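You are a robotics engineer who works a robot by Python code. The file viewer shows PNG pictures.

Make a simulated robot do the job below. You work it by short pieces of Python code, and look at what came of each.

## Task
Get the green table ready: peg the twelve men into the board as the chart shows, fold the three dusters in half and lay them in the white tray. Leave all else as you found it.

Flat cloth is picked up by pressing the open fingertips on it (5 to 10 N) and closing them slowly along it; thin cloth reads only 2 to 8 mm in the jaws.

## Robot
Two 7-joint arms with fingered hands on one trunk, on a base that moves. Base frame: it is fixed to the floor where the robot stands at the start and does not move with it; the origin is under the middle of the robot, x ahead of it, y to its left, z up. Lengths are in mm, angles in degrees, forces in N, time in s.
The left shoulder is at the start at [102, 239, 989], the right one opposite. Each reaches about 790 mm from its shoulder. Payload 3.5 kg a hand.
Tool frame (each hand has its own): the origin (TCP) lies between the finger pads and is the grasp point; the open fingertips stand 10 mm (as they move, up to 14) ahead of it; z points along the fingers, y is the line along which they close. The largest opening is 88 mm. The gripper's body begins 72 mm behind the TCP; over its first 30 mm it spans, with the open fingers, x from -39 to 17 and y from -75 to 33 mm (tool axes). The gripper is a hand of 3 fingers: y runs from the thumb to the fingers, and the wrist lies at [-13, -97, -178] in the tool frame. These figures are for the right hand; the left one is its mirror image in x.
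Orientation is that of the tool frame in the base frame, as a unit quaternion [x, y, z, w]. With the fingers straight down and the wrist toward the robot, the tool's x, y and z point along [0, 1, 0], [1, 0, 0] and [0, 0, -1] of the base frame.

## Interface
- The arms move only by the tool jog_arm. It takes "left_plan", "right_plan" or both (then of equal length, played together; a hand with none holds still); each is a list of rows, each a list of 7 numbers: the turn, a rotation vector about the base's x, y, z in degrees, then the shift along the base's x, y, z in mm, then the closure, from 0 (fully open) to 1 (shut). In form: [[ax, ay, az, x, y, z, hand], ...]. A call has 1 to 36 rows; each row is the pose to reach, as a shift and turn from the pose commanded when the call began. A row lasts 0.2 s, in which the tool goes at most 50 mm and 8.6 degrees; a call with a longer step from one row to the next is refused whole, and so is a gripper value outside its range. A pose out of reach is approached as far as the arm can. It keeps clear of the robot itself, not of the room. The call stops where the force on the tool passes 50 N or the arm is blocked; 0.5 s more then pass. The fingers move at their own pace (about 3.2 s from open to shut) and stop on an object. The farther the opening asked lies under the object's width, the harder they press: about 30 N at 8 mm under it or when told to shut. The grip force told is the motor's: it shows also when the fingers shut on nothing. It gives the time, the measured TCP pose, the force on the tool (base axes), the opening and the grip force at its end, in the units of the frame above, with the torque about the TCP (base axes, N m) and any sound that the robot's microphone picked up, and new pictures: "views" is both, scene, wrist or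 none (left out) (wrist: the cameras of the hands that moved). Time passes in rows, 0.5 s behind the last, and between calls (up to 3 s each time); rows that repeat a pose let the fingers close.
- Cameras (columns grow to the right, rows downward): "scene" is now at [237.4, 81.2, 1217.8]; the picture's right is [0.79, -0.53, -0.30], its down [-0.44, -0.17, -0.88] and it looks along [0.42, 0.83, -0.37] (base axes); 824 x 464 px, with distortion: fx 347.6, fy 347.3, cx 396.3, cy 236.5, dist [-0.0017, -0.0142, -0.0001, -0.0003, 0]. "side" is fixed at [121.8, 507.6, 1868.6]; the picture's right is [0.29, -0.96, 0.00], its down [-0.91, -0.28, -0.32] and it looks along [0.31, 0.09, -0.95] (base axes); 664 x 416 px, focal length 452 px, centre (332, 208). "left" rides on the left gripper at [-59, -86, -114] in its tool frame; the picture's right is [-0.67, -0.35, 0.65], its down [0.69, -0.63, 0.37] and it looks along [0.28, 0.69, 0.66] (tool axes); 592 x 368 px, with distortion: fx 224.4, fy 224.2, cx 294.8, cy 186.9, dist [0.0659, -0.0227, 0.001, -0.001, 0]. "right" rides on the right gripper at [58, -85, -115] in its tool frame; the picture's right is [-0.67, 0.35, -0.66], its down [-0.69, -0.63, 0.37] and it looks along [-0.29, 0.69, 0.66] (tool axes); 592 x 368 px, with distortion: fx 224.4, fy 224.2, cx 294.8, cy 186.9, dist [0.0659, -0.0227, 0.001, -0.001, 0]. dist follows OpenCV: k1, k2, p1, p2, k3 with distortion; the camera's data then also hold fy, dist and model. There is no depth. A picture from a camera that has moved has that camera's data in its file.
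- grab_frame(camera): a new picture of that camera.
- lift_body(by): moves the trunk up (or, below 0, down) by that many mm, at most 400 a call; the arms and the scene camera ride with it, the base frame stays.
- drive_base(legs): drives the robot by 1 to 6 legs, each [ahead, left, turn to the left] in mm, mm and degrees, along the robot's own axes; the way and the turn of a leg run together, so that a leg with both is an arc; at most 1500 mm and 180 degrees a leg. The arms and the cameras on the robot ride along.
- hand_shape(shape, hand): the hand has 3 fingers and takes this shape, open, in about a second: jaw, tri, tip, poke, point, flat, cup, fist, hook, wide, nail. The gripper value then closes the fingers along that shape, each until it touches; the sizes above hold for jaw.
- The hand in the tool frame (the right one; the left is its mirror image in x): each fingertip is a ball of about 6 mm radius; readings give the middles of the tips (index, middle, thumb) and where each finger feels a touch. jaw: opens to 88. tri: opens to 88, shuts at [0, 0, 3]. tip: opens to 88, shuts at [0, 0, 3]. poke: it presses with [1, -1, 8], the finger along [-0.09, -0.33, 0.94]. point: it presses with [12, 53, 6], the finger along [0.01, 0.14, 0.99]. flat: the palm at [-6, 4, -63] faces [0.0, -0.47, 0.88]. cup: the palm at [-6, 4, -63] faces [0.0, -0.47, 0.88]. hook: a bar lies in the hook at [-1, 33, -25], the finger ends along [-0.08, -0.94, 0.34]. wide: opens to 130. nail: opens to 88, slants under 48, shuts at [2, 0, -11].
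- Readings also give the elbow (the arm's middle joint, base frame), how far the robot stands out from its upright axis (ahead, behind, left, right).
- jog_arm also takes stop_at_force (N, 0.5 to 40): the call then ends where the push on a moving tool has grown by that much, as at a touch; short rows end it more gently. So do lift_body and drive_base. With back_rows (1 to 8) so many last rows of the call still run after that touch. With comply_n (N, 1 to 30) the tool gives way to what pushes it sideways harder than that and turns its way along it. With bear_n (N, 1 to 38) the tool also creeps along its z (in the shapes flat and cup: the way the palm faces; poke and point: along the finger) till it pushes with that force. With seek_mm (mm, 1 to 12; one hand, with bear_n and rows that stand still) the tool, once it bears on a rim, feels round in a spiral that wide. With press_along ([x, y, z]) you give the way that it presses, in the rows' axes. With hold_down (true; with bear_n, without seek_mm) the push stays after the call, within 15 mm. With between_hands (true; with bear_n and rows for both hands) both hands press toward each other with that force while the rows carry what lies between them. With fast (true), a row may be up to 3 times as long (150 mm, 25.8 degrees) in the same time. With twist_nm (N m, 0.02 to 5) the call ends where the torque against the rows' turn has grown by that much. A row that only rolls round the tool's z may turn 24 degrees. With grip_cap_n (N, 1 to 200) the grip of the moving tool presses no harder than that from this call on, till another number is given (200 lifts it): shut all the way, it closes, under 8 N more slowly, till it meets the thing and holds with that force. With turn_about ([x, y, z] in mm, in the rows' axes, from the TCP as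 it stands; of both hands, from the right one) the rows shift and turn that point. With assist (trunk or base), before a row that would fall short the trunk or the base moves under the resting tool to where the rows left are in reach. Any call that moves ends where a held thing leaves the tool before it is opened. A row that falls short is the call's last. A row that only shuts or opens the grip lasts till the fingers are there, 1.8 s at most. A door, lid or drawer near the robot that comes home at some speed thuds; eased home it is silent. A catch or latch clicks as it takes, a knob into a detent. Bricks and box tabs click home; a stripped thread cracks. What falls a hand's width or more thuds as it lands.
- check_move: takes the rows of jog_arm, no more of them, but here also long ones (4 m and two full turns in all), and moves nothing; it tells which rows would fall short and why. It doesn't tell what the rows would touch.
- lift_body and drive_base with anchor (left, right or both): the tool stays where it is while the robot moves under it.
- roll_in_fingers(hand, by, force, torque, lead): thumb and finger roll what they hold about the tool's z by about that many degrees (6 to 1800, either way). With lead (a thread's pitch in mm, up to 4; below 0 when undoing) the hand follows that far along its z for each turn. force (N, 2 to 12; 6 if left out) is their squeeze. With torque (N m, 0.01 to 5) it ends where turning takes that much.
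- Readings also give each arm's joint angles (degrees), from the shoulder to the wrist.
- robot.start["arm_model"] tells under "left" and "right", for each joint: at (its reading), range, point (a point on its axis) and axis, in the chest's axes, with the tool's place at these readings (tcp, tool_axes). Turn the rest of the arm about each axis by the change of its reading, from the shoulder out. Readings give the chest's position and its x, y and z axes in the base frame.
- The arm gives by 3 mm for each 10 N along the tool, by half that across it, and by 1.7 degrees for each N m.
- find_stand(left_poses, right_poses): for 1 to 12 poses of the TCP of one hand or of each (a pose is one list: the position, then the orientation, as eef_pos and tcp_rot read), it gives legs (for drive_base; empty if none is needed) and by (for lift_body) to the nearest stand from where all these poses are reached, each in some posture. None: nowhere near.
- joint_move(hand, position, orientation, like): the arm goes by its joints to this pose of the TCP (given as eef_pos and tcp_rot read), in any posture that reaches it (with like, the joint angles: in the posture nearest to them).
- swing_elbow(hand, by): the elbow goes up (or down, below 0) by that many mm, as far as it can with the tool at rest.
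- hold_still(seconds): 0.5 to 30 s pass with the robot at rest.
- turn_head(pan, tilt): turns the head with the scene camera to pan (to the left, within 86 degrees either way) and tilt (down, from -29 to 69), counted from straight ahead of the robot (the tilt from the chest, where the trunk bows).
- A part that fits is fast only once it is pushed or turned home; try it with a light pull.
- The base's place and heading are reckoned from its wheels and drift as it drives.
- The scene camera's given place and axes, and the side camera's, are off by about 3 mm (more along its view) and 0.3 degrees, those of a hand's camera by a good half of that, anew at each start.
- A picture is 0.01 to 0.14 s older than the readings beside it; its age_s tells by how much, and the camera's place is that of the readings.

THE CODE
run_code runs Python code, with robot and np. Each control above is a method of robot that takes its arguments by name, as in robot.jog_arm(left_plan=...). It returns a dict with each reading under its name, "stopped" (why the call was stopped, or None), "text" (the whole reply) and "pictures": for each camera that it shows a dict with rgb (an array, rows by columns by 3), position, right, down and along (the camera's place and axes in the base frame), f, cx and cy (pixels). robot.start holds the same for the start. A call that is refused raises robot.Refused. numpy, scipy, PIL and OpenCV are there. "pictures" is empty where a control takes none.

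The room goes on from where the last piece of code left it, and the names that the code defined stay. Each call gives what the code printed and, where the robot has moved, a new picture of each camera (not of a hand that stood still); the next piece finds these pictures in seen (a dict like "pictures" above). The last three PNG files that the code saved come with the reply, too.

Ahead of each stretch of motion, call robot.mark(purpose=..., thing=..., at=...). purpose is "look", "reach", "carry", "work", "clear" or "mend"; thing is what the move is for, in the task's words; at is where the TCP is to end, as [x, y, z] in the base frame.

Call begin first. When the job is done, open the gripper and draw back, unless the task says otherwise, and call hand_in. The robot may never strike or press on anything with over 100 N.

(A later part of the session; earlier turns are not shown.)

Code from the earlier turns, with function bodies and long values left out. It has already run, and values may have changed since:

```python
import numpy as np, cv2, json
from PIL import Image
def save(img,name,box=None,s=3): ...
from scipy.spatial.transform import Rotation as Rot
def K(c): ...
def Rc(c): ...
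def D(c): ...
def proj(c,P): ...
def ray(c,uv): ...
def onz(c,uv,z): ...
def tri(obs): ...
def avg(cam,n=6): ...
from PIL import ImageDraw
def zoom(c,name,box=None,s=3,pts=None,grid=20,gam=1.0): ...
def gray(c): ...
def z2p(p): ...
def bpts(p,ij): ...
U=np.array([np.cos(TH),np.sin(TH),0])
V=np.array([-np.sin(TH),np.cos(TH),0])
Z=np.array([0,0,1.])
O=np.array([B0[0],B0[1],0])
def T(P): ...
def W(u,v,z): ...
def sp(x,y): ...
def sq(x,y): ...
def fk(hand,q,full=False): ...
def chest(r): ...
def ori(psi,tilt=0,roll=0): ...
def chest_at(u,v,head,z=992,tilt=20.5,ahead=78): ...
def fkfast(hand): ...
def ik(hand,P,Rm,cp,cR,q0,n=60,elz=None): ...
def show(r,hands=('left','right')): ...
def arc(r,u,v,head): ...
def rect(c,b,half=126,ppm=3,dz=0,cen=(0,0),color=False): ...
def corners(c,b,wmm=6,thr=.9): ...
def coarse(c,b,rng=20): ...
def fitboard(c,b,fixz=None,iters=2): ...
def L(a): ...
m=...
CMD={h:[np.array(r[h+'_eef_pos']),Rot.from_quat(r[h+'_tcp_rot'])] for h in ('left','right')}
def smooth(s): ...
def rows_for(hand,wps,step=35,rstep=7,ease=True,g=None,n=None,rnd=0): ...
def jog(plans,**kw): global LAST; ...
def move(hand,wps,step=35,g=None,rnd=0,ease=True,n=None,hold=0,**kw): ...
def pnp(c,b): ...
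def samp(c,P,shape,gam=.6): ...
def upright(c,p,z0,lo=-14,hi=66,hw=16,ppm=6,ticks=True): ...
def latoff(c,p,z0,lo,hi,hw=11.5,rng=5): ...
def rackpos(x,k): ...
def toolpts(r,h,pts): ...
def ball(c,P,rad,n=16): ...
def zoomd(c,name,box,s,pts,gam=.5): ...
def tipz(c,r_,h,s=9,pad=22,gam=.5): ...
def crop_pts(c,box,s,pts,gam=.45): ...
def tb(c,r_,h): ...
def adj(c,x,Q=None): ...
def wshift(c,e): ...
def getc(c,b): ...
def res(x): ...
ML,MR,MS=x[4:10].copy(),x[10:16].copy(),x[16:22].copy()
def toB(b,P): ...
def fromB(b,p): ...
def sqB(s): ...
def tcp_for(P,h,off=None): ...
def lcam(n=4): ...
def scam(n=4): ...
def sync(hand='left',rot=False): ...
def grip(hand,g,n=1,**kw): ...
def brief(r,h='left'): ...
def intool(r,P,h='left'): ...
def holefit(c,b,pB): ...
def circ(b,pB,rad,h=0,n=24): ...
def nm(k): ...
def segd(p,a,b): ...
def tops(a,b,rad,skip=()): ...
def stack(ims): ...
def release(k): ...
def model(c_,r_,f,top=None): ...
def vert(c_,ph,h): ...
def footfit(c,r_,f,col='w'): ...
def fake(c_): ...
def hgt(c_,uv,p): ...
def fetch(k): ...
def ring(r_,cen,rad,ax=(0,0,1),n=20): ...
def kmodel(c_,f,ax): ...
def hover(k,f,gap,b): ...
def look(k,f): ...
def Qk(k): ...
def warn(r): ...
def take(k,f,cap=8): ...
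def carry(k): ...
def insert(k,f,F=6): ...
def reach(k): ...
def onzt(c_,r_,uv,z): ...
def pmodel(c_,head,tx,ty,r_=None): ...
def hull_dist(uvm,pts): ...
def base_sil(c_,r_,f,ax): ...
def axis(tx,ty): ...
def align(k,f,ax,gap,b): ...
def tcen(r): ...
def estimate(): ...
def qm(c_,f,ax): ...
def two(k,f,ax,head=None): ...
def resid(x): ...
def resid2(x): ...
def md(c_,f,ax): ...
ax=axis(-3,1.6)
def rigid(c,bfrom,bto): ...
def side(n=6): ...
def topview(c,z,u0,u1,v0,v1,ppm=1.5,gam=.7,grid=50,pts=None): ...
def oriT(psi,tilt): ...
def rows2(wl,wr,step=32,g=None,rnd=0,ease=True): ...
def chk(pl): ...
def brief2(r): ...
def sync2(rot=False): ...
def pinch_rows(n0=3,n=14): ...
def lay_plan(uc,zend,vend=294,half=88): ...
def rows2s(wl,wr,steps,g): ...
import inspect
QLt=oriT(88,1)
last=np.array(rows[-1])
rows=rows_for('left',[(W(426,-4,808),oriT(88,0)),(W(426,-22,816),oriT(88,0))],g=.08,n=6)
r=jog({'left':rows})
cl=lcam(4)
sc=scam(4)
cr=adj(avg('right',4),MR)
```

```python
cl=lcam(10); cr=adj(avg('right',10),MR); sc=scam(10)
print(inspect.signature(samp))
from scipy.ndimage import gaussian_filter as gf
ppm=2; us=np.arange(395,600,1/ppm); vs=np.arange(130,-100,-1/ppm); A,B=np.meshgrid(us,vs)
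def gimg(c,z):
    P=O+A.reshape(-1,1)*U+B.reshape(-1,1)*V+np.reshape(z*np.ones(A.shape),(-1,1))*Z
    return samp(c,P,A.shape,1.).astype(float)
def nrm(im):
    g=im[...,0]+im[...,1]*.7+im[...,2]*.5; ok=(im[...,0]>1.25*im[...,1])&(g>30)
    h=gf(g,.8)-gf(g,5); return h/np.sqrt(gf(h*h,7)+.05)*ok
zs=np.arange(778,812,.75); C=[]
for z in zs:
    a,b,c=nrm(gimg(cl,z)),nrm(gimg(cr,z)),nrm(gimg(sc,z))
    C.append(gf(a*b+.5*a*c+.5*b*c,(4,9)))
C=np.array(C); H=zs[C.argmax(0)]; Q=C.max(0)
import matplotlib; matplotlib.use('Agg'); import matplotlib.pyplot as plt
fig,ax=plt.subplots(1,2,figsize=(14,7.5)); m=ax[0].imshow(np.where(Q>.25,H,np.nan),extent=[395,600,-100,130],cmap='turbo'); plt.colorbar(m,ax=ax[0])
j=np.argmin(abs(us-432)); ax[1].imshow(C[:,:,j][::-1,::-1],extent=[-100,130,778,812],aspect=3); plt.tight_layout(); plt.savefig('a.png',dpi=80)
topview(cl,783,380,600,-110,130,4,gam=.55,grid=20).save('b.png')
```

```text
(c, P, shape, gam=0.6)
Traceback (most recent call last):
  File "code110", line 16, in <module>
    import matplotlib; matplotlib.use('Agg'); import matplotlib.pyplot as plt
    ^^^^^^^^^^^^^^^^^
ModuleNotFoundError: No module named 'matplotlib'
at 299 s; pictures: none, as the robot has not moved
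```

```python
import cv2
def cmap(X,lo,hi): return cv2.applyColorMap(np.clip((X-lo)/(hi-lo)*255,0,255).astype(np.uint8),cv2.COLORMAP_TURBO)[...,::-1]
im=cmap(H,778,812).copy(); im[Q<.25]=0
im=Image.fromarray(im).resize((im.shape[1]*2,im.shape[0]*2),0); d=ImageDraw.Draw(im)
for v in range(-100,130,20): d.text((2,(130-v)*4),str(v),fill=(255,255,255))
for u in range(400,600,20): d.text(((u-395)*4,2),str(u),fill=(255,255,255))
im.save('a.png')
out=[]
for u in (415,432,455,490):
    j=np.argmin(abs(us-u)); s=Image.fromarray(cmap(C[:,:,j][::-1,::-1],-.5,1.5)).resize((920,136),Image.BILINEAR); d=ImageDraw.Draw(s)
    for v in range(-100,130,20): d.text(((v+100)*4,2),str(v),fill=(255,255,255))
    d.text((2,20),'u=%d'%u,fill=(255,255,255)); out.append(np.array(s))
Image.fromarray(np.vstack(out)).save('c.png')
topview(cl,783,380,600,-110,130,4,gam=.55,grid=20).save('b.png')
```

```text
at 299 s; pictures: a.png, c.png, b.png
```

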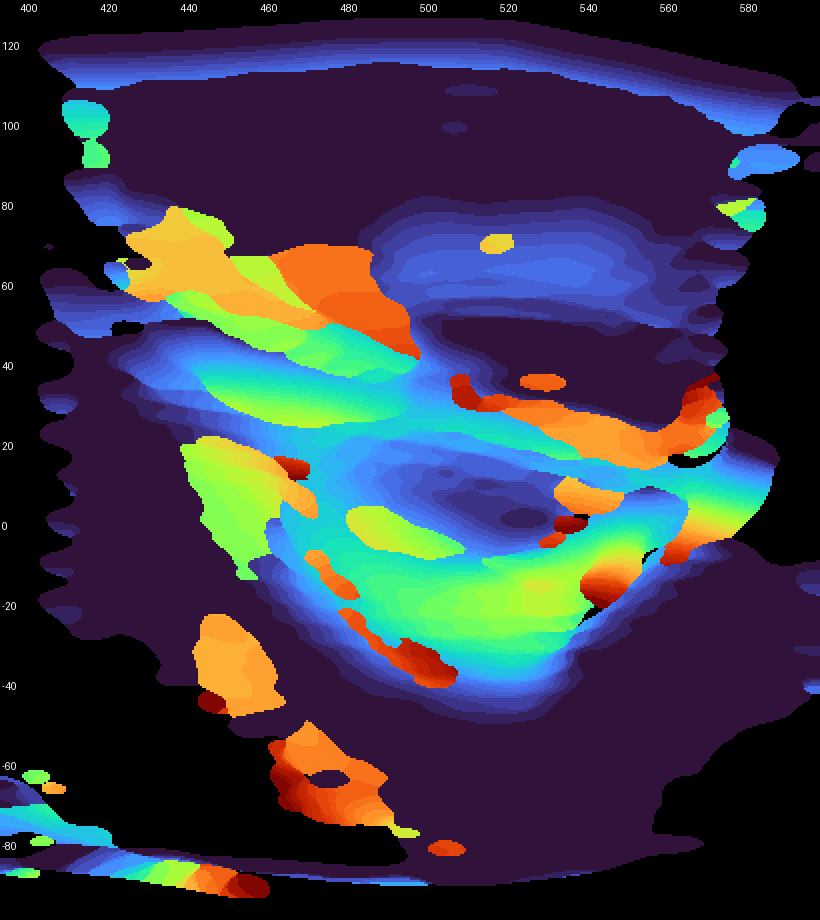

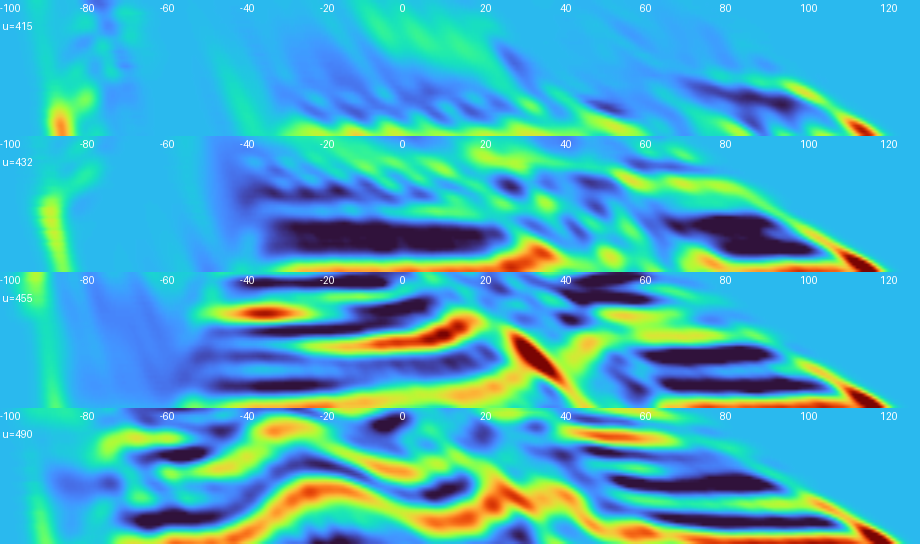

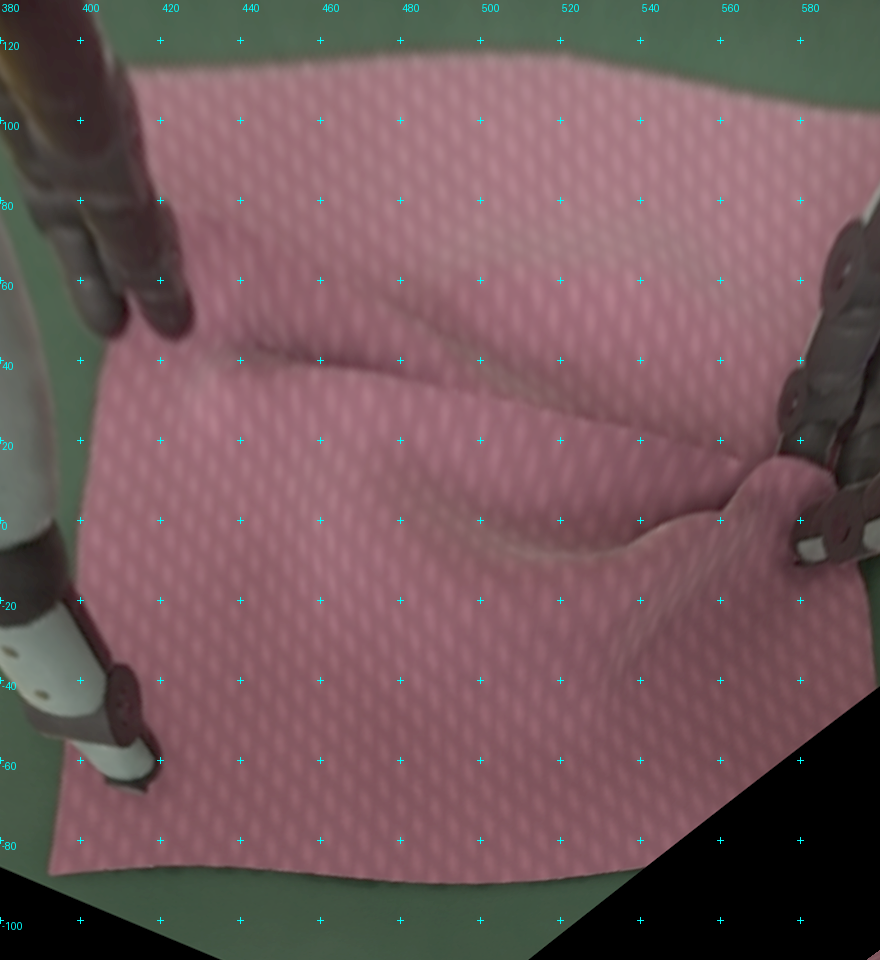

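```python
robot.mark(purpose='mend',thing='pink duster (smooth the fold out of its far half)',at=L(W(445,84,799)))
Qd=Rot.from_rotvec(np.radians(-10)*(np.sin(np.radians(84))*U-np.cos(np.radians(84))*V))*ori(84)
tip=Qd.apply([1.6,45.9,3.2]); print(tip@U,tip@V,tip[2])
P0=W(428,98,787.5)-tip
rows=rows_for('left',[(W(425,15,828),oriT(86,-6)),(P0+np.r_[0,0,22]-6*V,Qd),(P0+np.r_[0,0,3],Qd)],g=.08,n=9,rnd=10)
print(robot.check_move(left_plan=rows)['text'][:80])
r=jog({'left':rows}); brief2(r)
d=22*U+30*V
rows=[[0,0,0,0,0,0,.08]]*4+[[0,0,0,*L(d*s),.08] for s in (.06,.18,.33,.5,.67,.82,.94,1)]
r=jog({'left':rows},bear_n=4.5); brief2(r)
cl=lcam(4); sc=scam(4)
topview(cl,781,380,600,-110,170,3.4,gam=.55,grid=20).save('b.png'); topview(sc,781,350,680,-170,170,2.8).save('c.png')
```

```text
3.0756474440688026 44.56966628917784 -11.12183616455117
every row is in reach
left fingertips at the last pose, as now bent (base frame)
t 300.9 stop: None []
  left [425.1  52.9 802.1] F [-0.7, -1.2, 1.7] w 79.6 g 0.0 touch None elbow [ 151. -142. 1014.] q4 122.4
  right [583.3  -0.4 789.2] F [-1.6, -0.8, 2.9] w 7.1 g 7.2 touch None elbow [890. -97. 917.] q4 115.7
t 303.8 stop: None []
  left [447.4  81.9 798.4] F [-3.5, -1.0, 7.7] w 79.6 g 0.1 touch None elbow [ 176. -119. 1004.] q4 115.0
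  right [583.4  -0.6 789.3] F [-1.4, 0.0, 2.5] w 7.1 g 7.0 touch None elbow [890. -97. 917.] q4 115.6
at 304 s; pictures: scene, left, side, b.png, c.png
```

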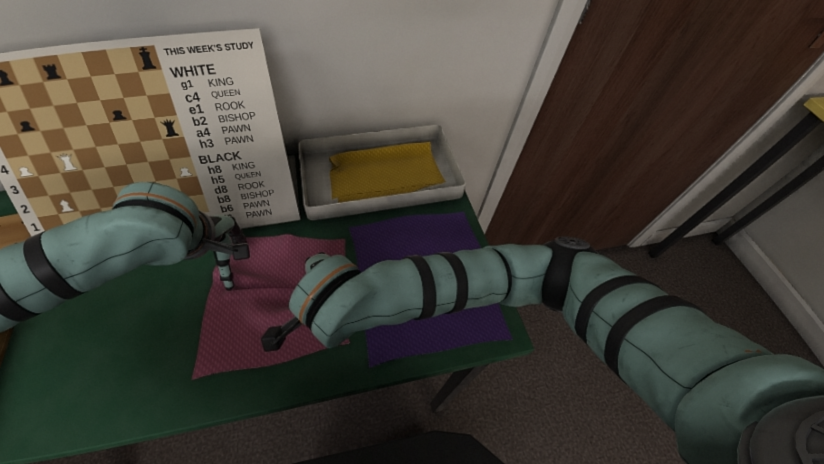

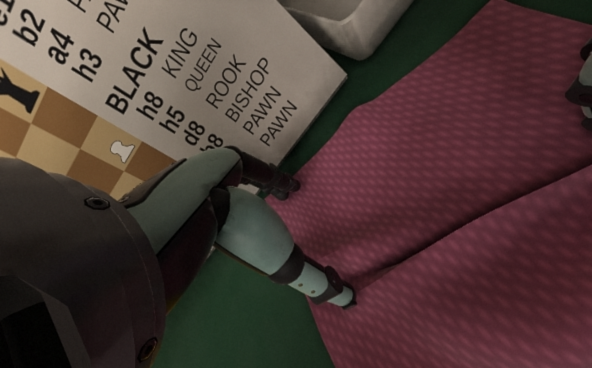

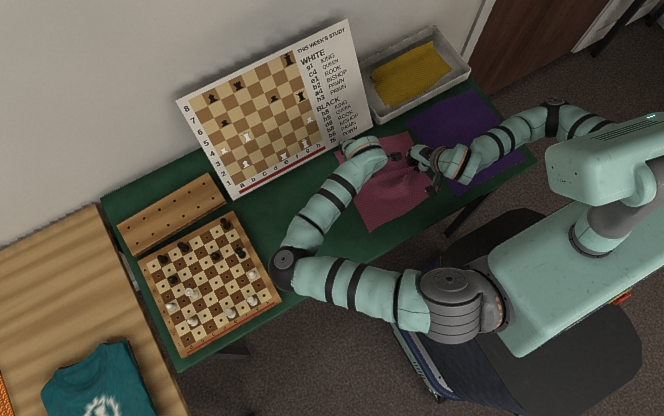

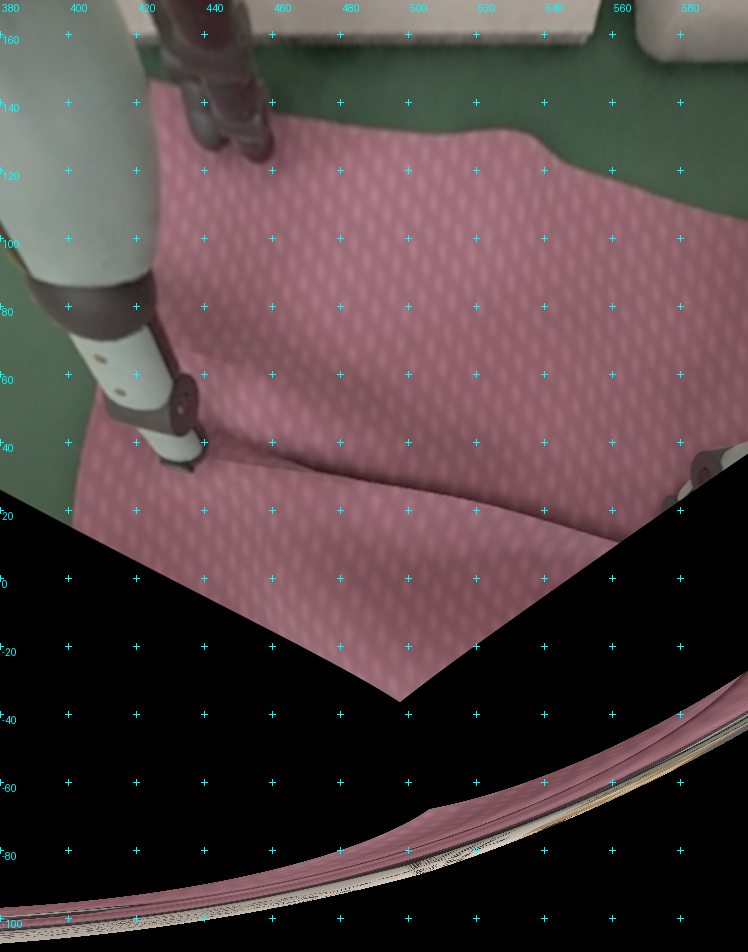

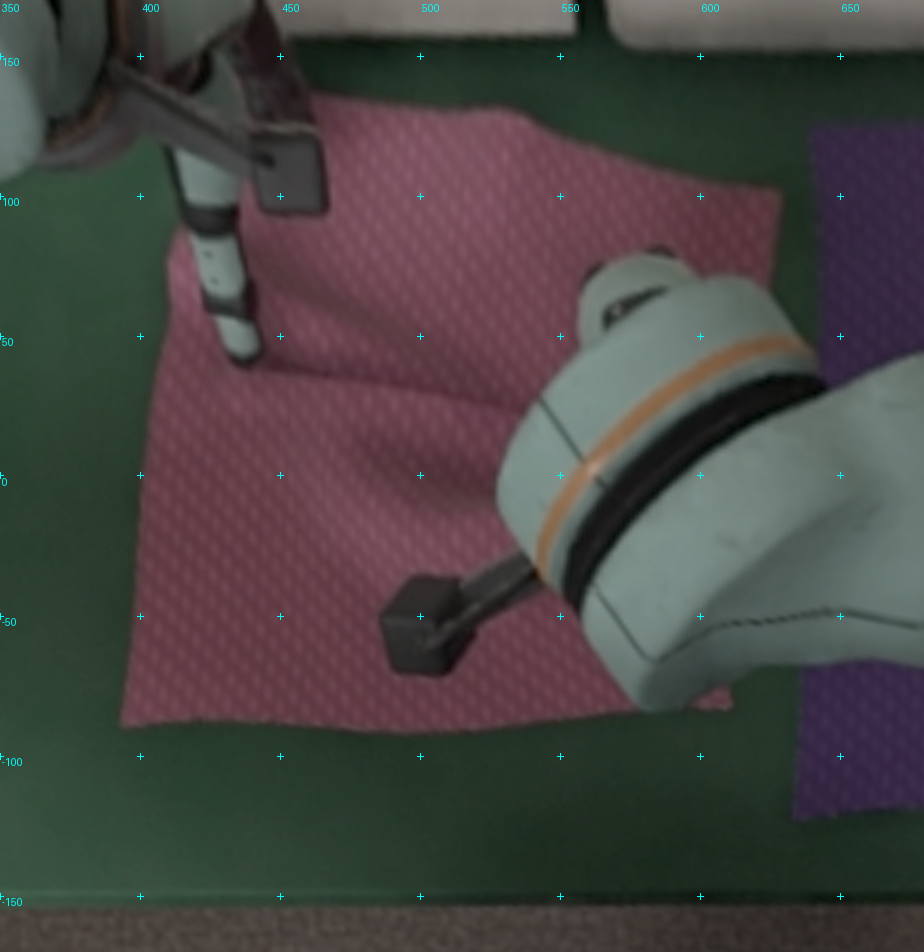

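```python
sync('left')
robot.mark(purpose='reach',thing='pink duster (middle line, left end)',at=L(W(429,31,790)))
QLt=oriT(83,1); G2=.29
rows=rows_for('left',[(W(446,80,816),oriT(84,-7)),(W(429,31,816),QLt),(W(429,31,797),QLt)],g=G2,n=10,rnd=12)
rows[0][6]=rows[1][6]=.08
r=jog({'left':rows}); brief2(r); print(r['left_fingertips'])
cl=lcam(2); topview(cl,781,380,560,-110,170,3.4,gam=.55,grid=20,pts=T(np.array(r['left_eef_pos'])+Rot.from_quat(r['left_tcp_rot']).apply(r['left_fingertips']))).save('a.png')
robot.mark(purpose='work',thing='pink duster (pinch up its middle line)',at=L(W(429,31,790)))
r=jog({'left':[[0,0,0,0,0,0,G2]]*6+[[0,0,0,0,0,0,1.]]*10},bear_n=7,grip_cap_n=7); brief2(r); print(r['left_fingertips'],r['right_fingertips'])
cl=lcam(2); sc=scam(3)
zoom(cl,'b.png',(230,120,430,310),4.5,gam=.6); topview(sc,781,350,680,-170,170,2.8).save('c.png')
```

```text
t 306.4 stop: None []
  left [429.   30.8 794.9] F [0.9, 0.2, 1.6] w 62.9 g 0.1 touch None elbow [ 138. -170.  997.] q4 131.8
  right [583.3  -0.4 789.2] F [-1.7, -0.7, 2.8] w 7.5 g 7.5 touch None elbow [890. -97. 917.] q4 115.7
[[-5.1, 37.0, 2.8], [8.6, 37.5, 2.6], [-0.1, -38.7, 3.4]]
t 312.5 stop: None []
  left [429.4  32.4 789.7] F [4.4, 0.4, 5.6] w 16.0 g 6.8 touch None elbow [ 138. -171.  993.] q4 131.2
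  right [583.5  -0.5 789.2] F [-2.2, -0.4, 2.7] w 7.5 g 6.8 touch None elbow [890. -97. 917.] q4 115.7
[[-5.4, 8.3, 2.4], [9.0, 14.2, 1.7], [-0.9, -6.1, 0.0]] [[5.6, 11.2, 2.6], [-9.4, 5.7, 2.7], [1.2, -4.5, 1.4]]
at 313 s; pictures: scene, left, side, a.png, b.png, c.png
```

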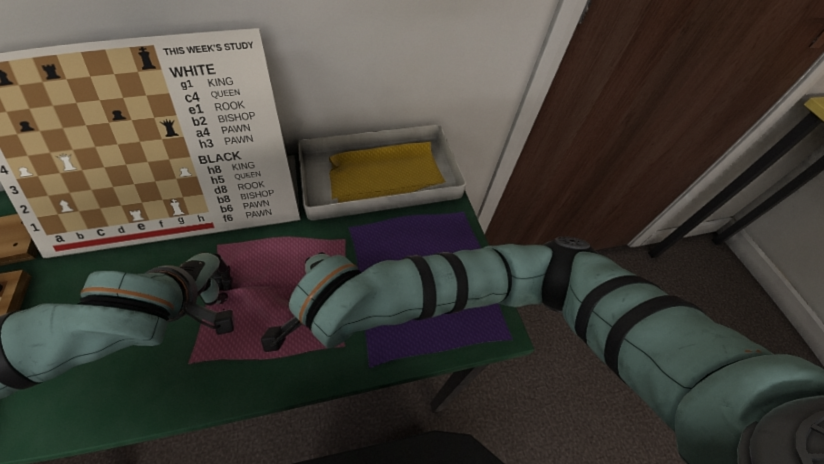

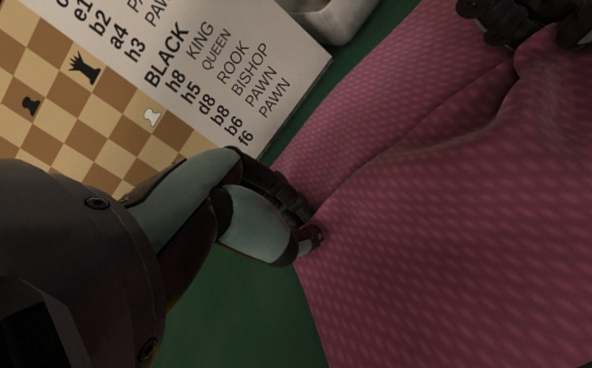

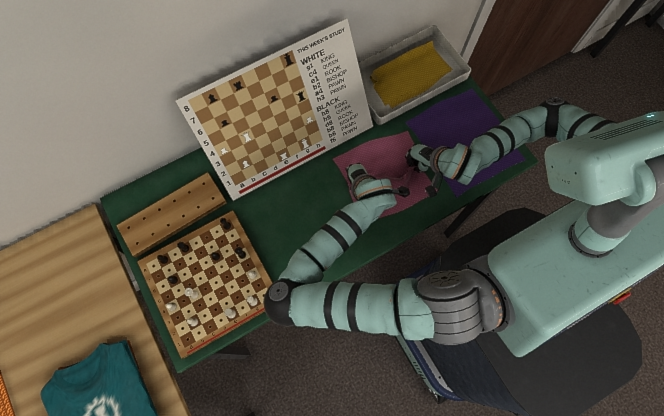

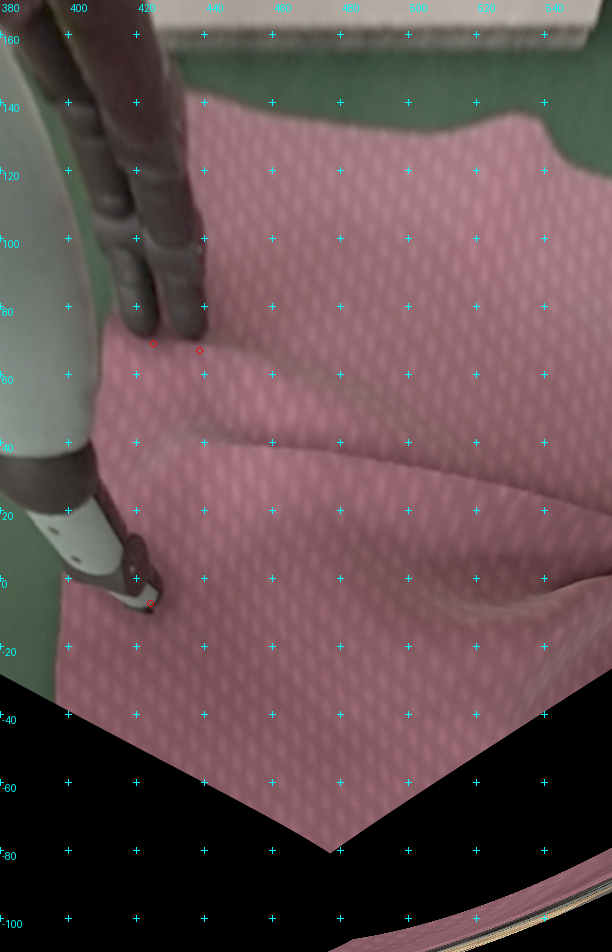

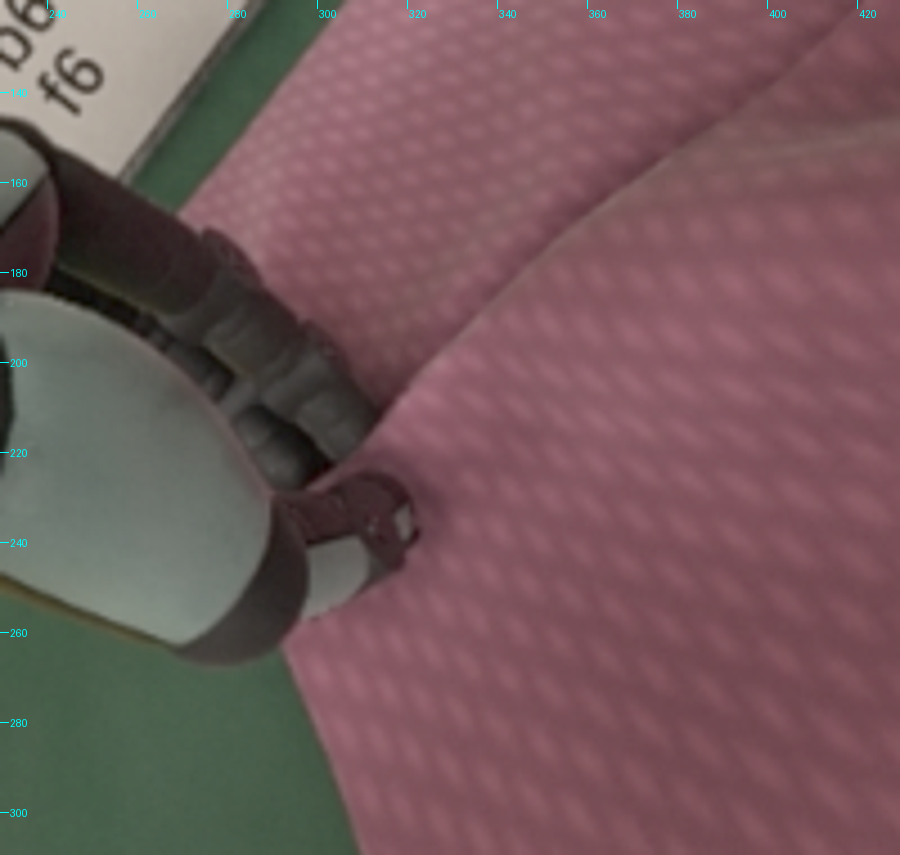

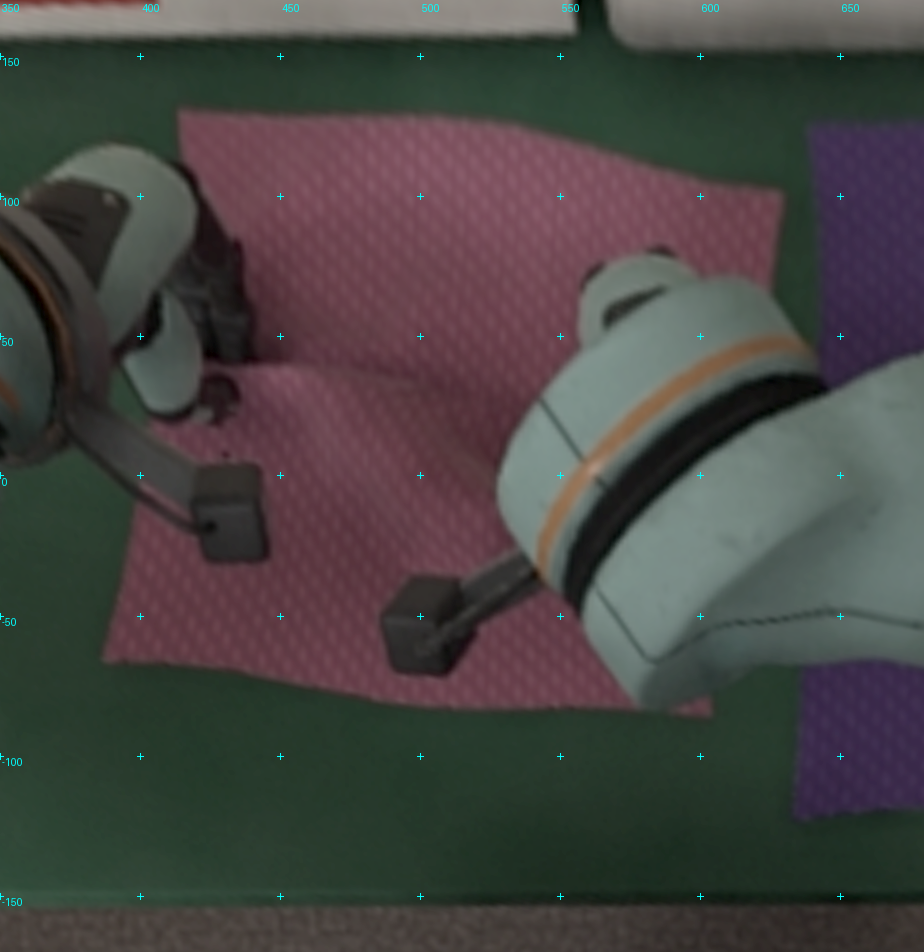

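```python
sync2()
robot.mark(purpose='work',thing='pink duster (lift by its middle so it folds in half)',at=L(W(615,40,928)))
wl=[(W(429.5,32,805),oriT(83,1)),(W(436,32,860),oriT(86,0)),(W(457,40,928),oriT(88,0))]
wr=[(W(583.5,1,805),ori(96)),(W(592,16,860),ori(102)),(W(615,40,928),ori(108))]
pl=rows2s(wl,wr,[3,4,5],1.)
if chk(pl):
    r=jog(pl,grip_cap_n=10); brief2(r); print(r['left_fingertips'],r['right_fingertips'])
    sc=scam(4); cl=lcam(3); cr=adj(avg('right',3),MR)
    zoom(sc,'a.png',(130,150,400,380),3.6,gam=.6)
```

```text
t 316.3 stop: None []
  left [455.6  38.3 924.8] F [0.4, -1.1, 2.4] w 6.8 g 10.5 touch None elbow [ 160. -115. 1070.] q4 136.3
  right [614.2  40.3 926.1] F [0.0, 0.0, -2.1] w 5.8 g 10.2 touch None elbow [922. -59. 994.] q4 121.3
[[-5.1, 6.0, 2.5], [9.1, 5.2, 1.8], [-1.4, -3.7, 0.3]] [[5.1, 9.3, 1.9], [-9.5, 5.1, 3.1], [2.5, -4.4, 1.3]]
at 317 s; pictures: scene, right, left, side, a.png
```

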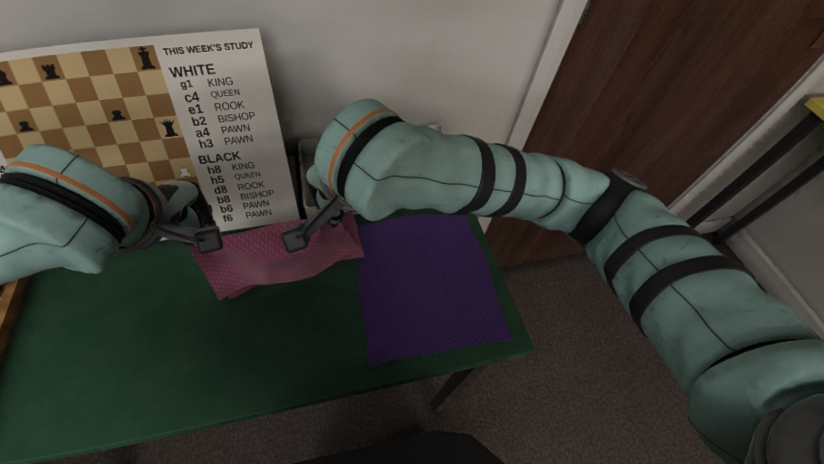

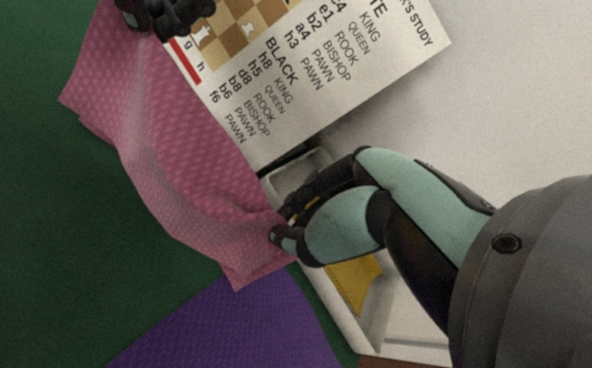

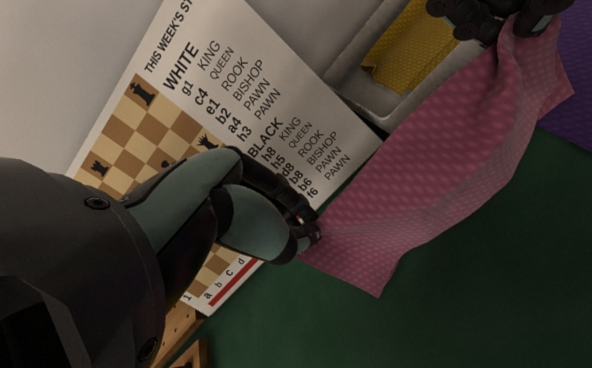

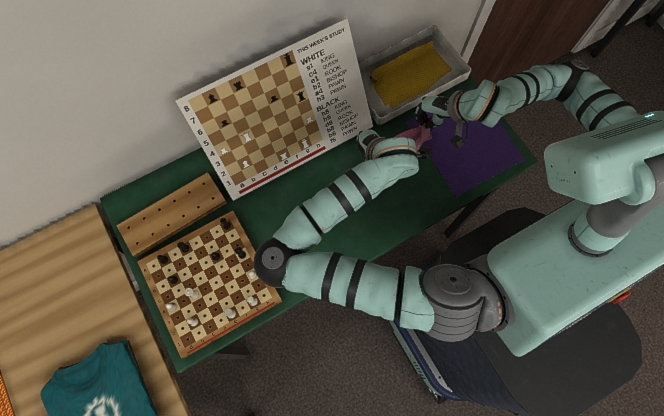

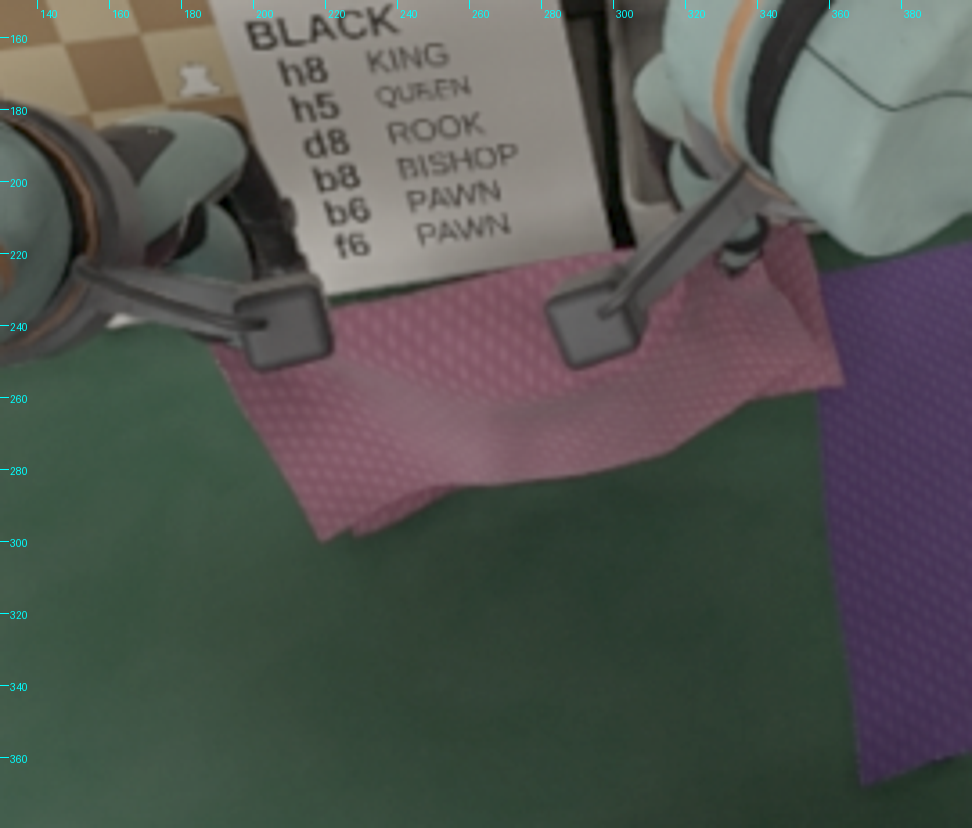

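```python
cl=lcam(6); cr=adj(avg('right',6),MR)
zoom(cr,'a.png',(40,0,320,310),3,gam=.55); zoom(cl,'b.png',(280,0,592,310),3,gam=.55)
for nm,obs in {'nearL':[(sc,(218.5,299.5)),(cr,(58,100)),(cl,(380,298))],'farL':[(sc,(228,298)),(cr,(79,120))],'R':[(sc,(364,256.5)),(cr,(235,291)),(cl,(575,93))]}.items():
    o=tri(obs); print(nm,T(o[0] if isinstance(o,tuple) else o).round(1), o[1:] if isinstance(o,tuple) else '')
```

```text
nearL [[437.3   6.2 818.5]] ([array([-0.2, -0.1]), array([-2.1,  0.5]), array([-0.7, -1.3])],)
farL [[440.9  19.7 792. ]] ([array([-0.1, -0. ]), array([-0. ,  0.1])],)
R [[653.9  38.5 816.3]] ([array([-0.2, -0. ]), array([-0.7,  1.1]), array([-1.5, -0.5])],)
at 317 s; pictures: a.png, b.png
```

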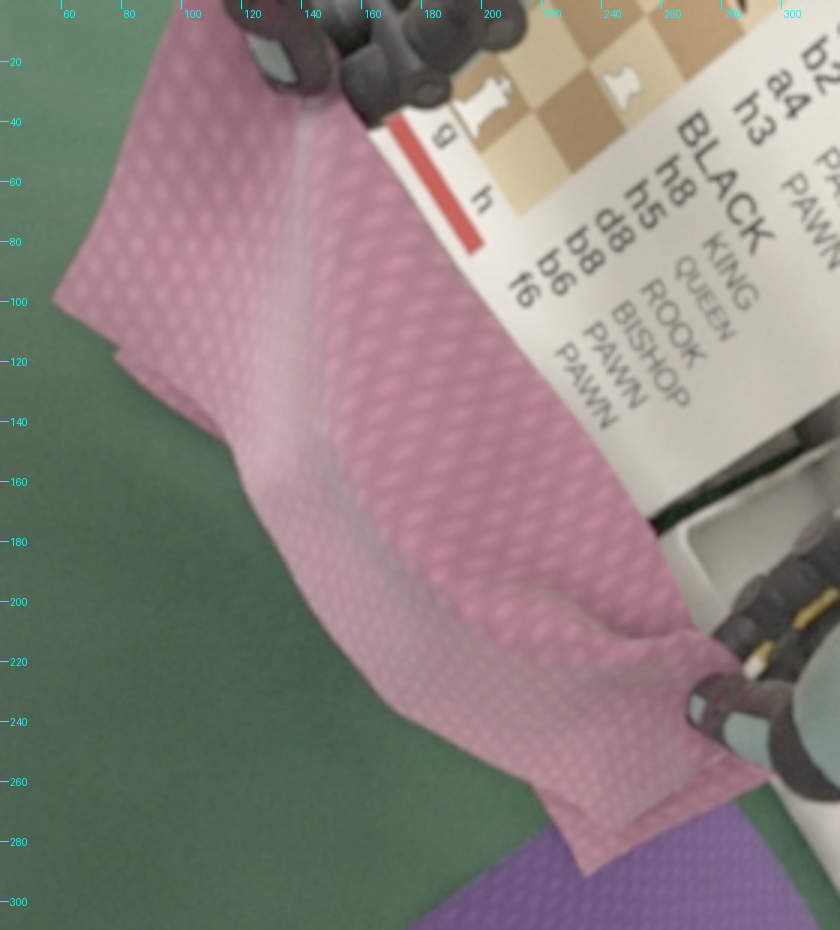

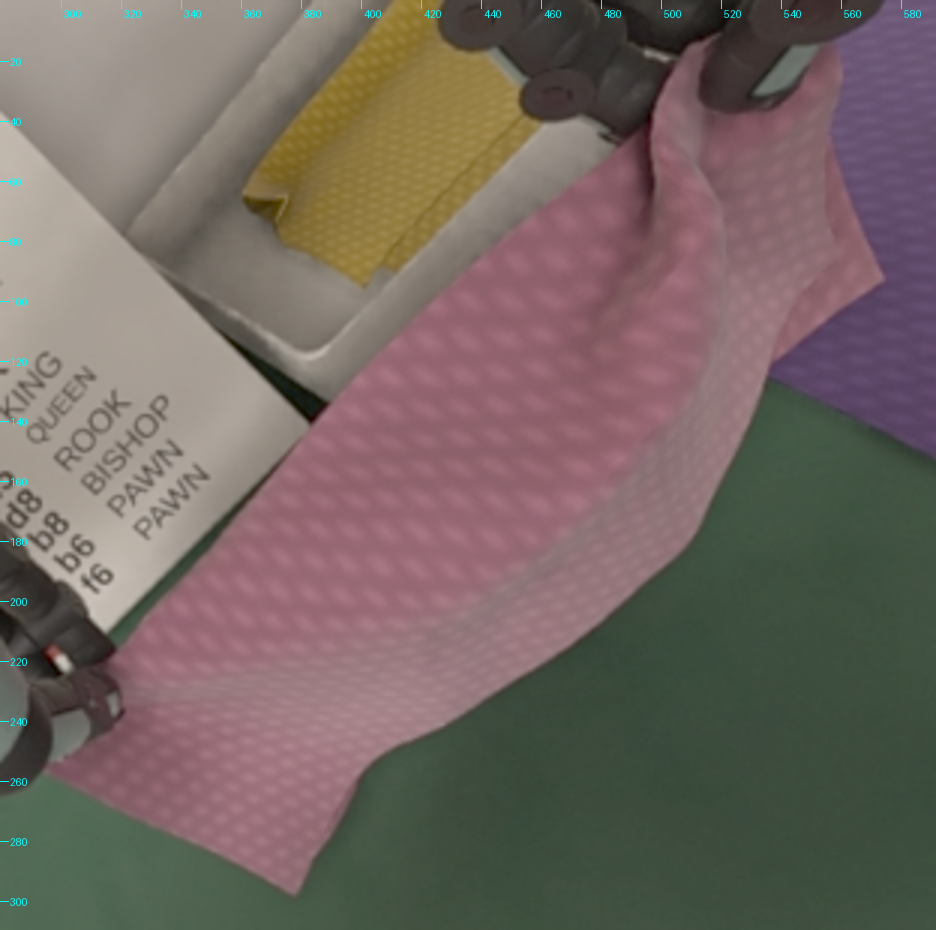

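```python
o=tri([(sc,(354,248)),(cr,(245,276)),(cl,(559,85))]); print(T(o[0]).round(1),o[1])
def lay2(uL,uR,vL,vR,zend,psl=87,psr=115):
    out=[]
    for u,ve,ps in ((uL,vL,psl),(uR,vR,psr)):
        dv=ve-294
        path=[(120+dv*.3,930,3),(190+dv*.6,897,8),(243+dv,854,12),(272+dv,max(820,zend+15),15),(ve,zend,15)]
        out.append([(W(u,v,z),oriT(ps,t)) for v,z,t in path])
    return out
wl,wr=lay2(642,800.5,292,278,812)
pl=rows2s(wl,wr,[8,3,4,3,3],1.)
print(np.round(np.linalg.norm(np.diff(np.array(pl['left'])[:,3:6],axis=0,prepend=0),axis=1)))
print(np.round([T(CMD['left'][0]+np.array(p[3:6]))[0] for p in pl['left']]))
print(chk(pl))
```

```text
[[640.6  40.3 843.2]] [array([ 0.3, -0.1]), array([-2.7,  0.5]), array([-1.8, -2.5])]
[16. 22. 27. 30. 31. 30. 26. 21. 22. 30. 27. 19. 17. 16. 15. 14. 13. 12. 11. 10.  5.]
[[472.  42. 928.]
 [494.  48. 929.]
 [520.  57. 929.]
 [548.  68. 929.]
 [576.  80. 930.]
 [602.  93. 930.]
 [625. 107. 930.]
 [642. 119. 930.]
 [648. 139. 924.]
 [645. 166. 910.]
 [642. 189. 897.]
 [642. 204. 886.]
 [642. 218. 875.]
 [642. 230. 864.]
 [642. 241. 854.]
 [642. 252. 844.]
 [642. 261. 835.]
 [642. 270. 827.]
 [642. 279. 820.]
 [642. 287. 815.]
 [642. 292. 812.]]
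True
at 317 s; pictures: scene, side
```

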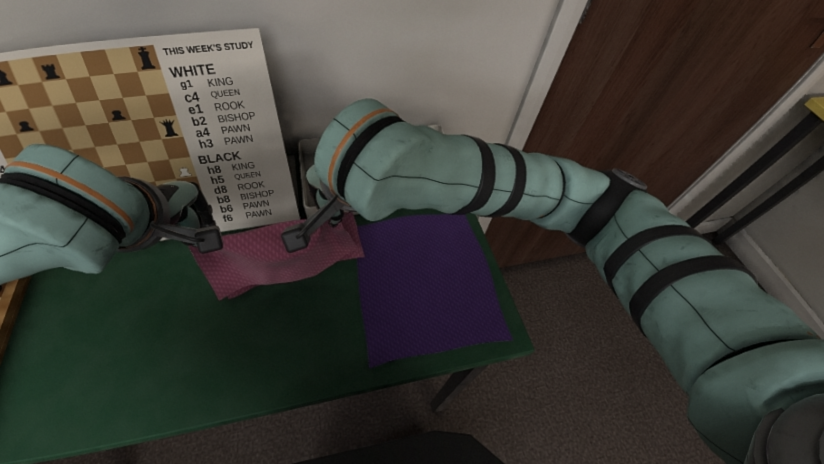

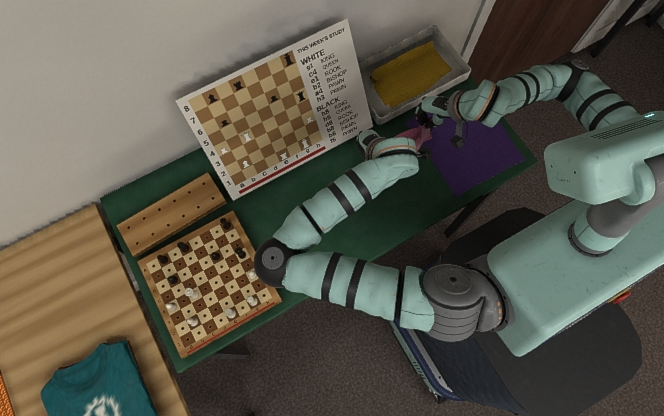

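```python
robot.mark(purpose='carry',thing='pink duster (folded) into the white tray',at=L(wr[-1][0]))
r=jog(pl); brief2(r); print(r['left_fingertips'],r['right_fingertips'])
sc=scam(4); cl=lcam(3); cr=adj(avg('right',3),MR)
topview(cl,788,560,880,130,345,3,gam=.55,grid=20).save('a.png'); topview(cr,788,560,880,130,345,3,gam=.55,grid=20).save('b.png')
```

```text
t 322.1 stop: None []
  left [640.5 290.3 808.5] F [1.1, -0.7, 1.1] w 6.5 g 10.4 touch None elbow [ 410.  -39. 1010.] q4 52.4
  right [799.6 278.2 810.3] F [-0.5, -1.6, -0.3] w 6.1 g 10.3 touch None elbow [ 964. -114.  929.] q4 74.8
[[-5.4, 6.8, 4.0], [9.1, 5.2, 1.8], [-1.4, -3.7, 0.3]] [[5.1, 9.3, 1.9], [-9.5, 5.1, 3.1], [1.7, -2.6, 1.2]]
at 322 s; pictures: scene, right, left, side, a.png, b.png
```

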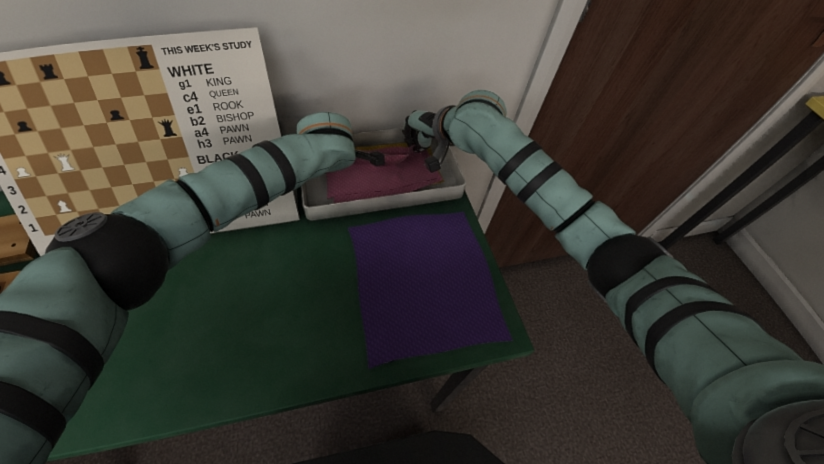

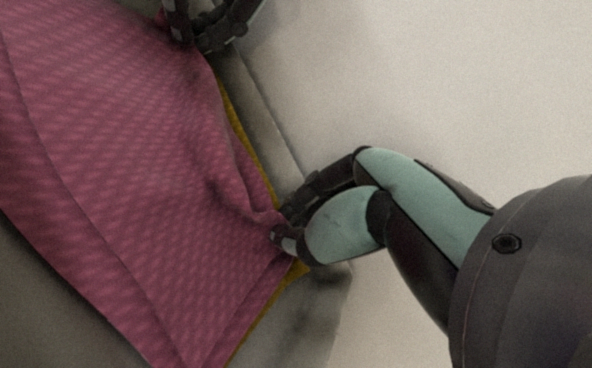

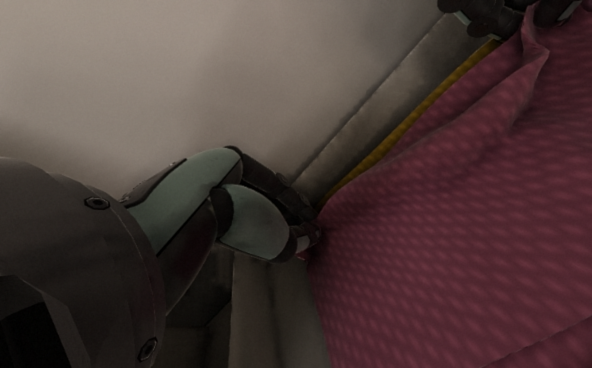

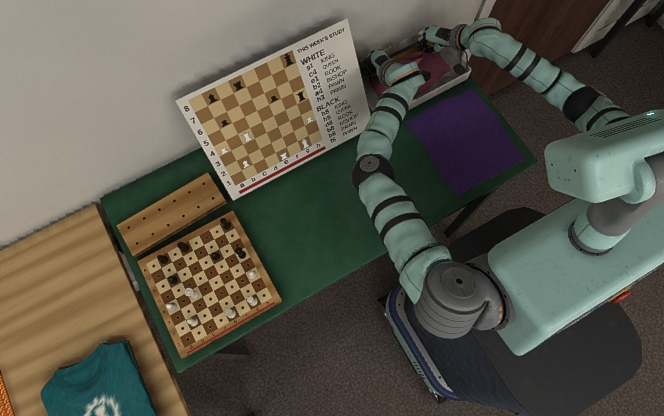

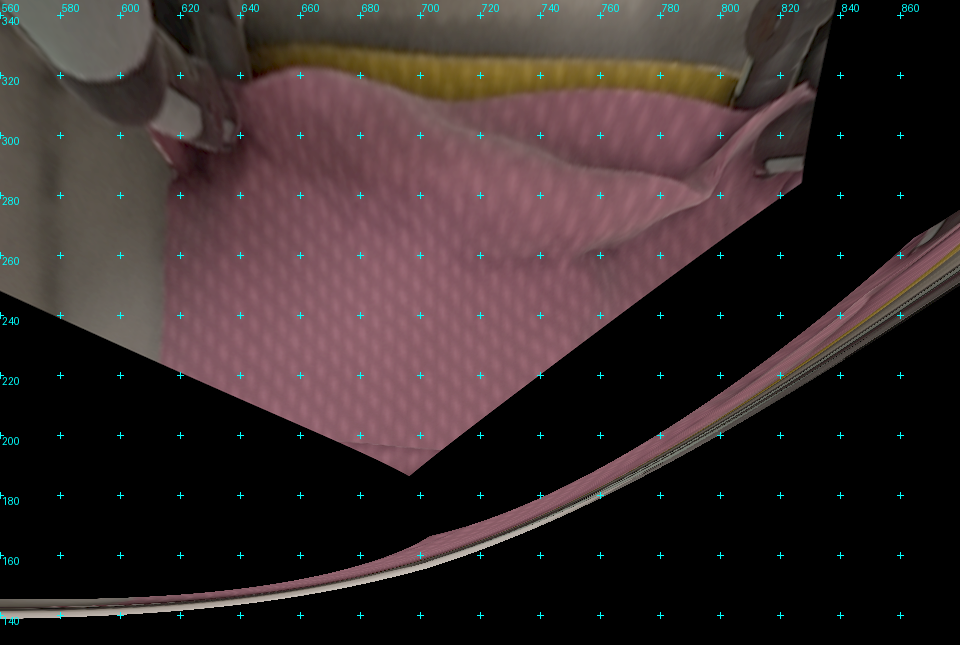

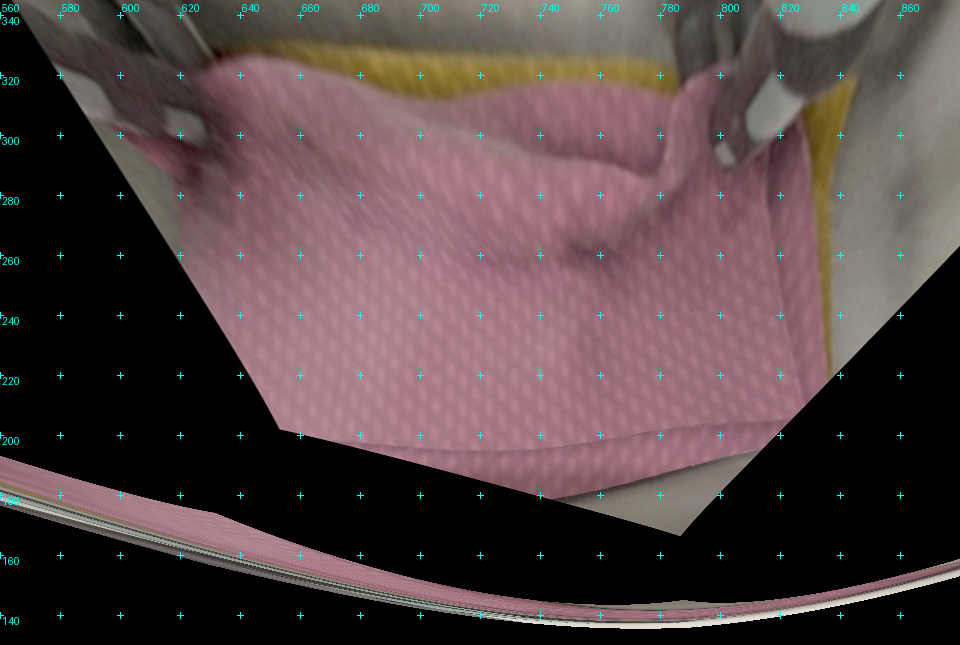

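```python
robot.mark(purpose='clear',thing='pink duster',at=L(W(815,165,872)))
wl=[(W(642,294,818),oriT(87,15)),(W(643,292,846),oriT(87,14)),(W(650,240,868),oriT(88,10)),(W(656,165,872),oriT(89,5))]
wr=[(W(800.5,292,817),oriT(115,15)),(W(801,296,846),oriT(115,14)),(W(808,240,868),oriT(111,10)),(W(818,165,872),oriT(105,5))]
g=[.8]*5+[.72,.64,.56,.48,.4,.32]
pl=rows2s(wl,wr,[2,3,3,3],g)
for h in pl: pl[h]=[[0,0,0,0,0,0,.8]]+pl[h]
if chk(pl):
    r=jog(pl); brief2(r)
    sc=scam(4); cl=lcam(3); cr=adj(avg('right',3),MR)
    topview(cl,788,560,880,130,345,3,gam=.55,grid=20).save('a.png'); topview(cr,788,560,880,130,345,3,gam=.55,grid=20).save('b.png')
```

```text
t 325.6 stop: None []
  left [654.8 163.  869. ] F [0.0, -0.8, 2.4] w 60.5 g 0.0 touch None elbow [ 364.  -34. 1020.] q4 88.8
  right [817.6 164.7 870.3] F [0.6, -1.4, -2.2] w 59.5 g 0.0 touch None elbow [1020. -152.  930.] q4 107.1
at 326 s; pictures: scene, right, left, side, a.png, b.png
```

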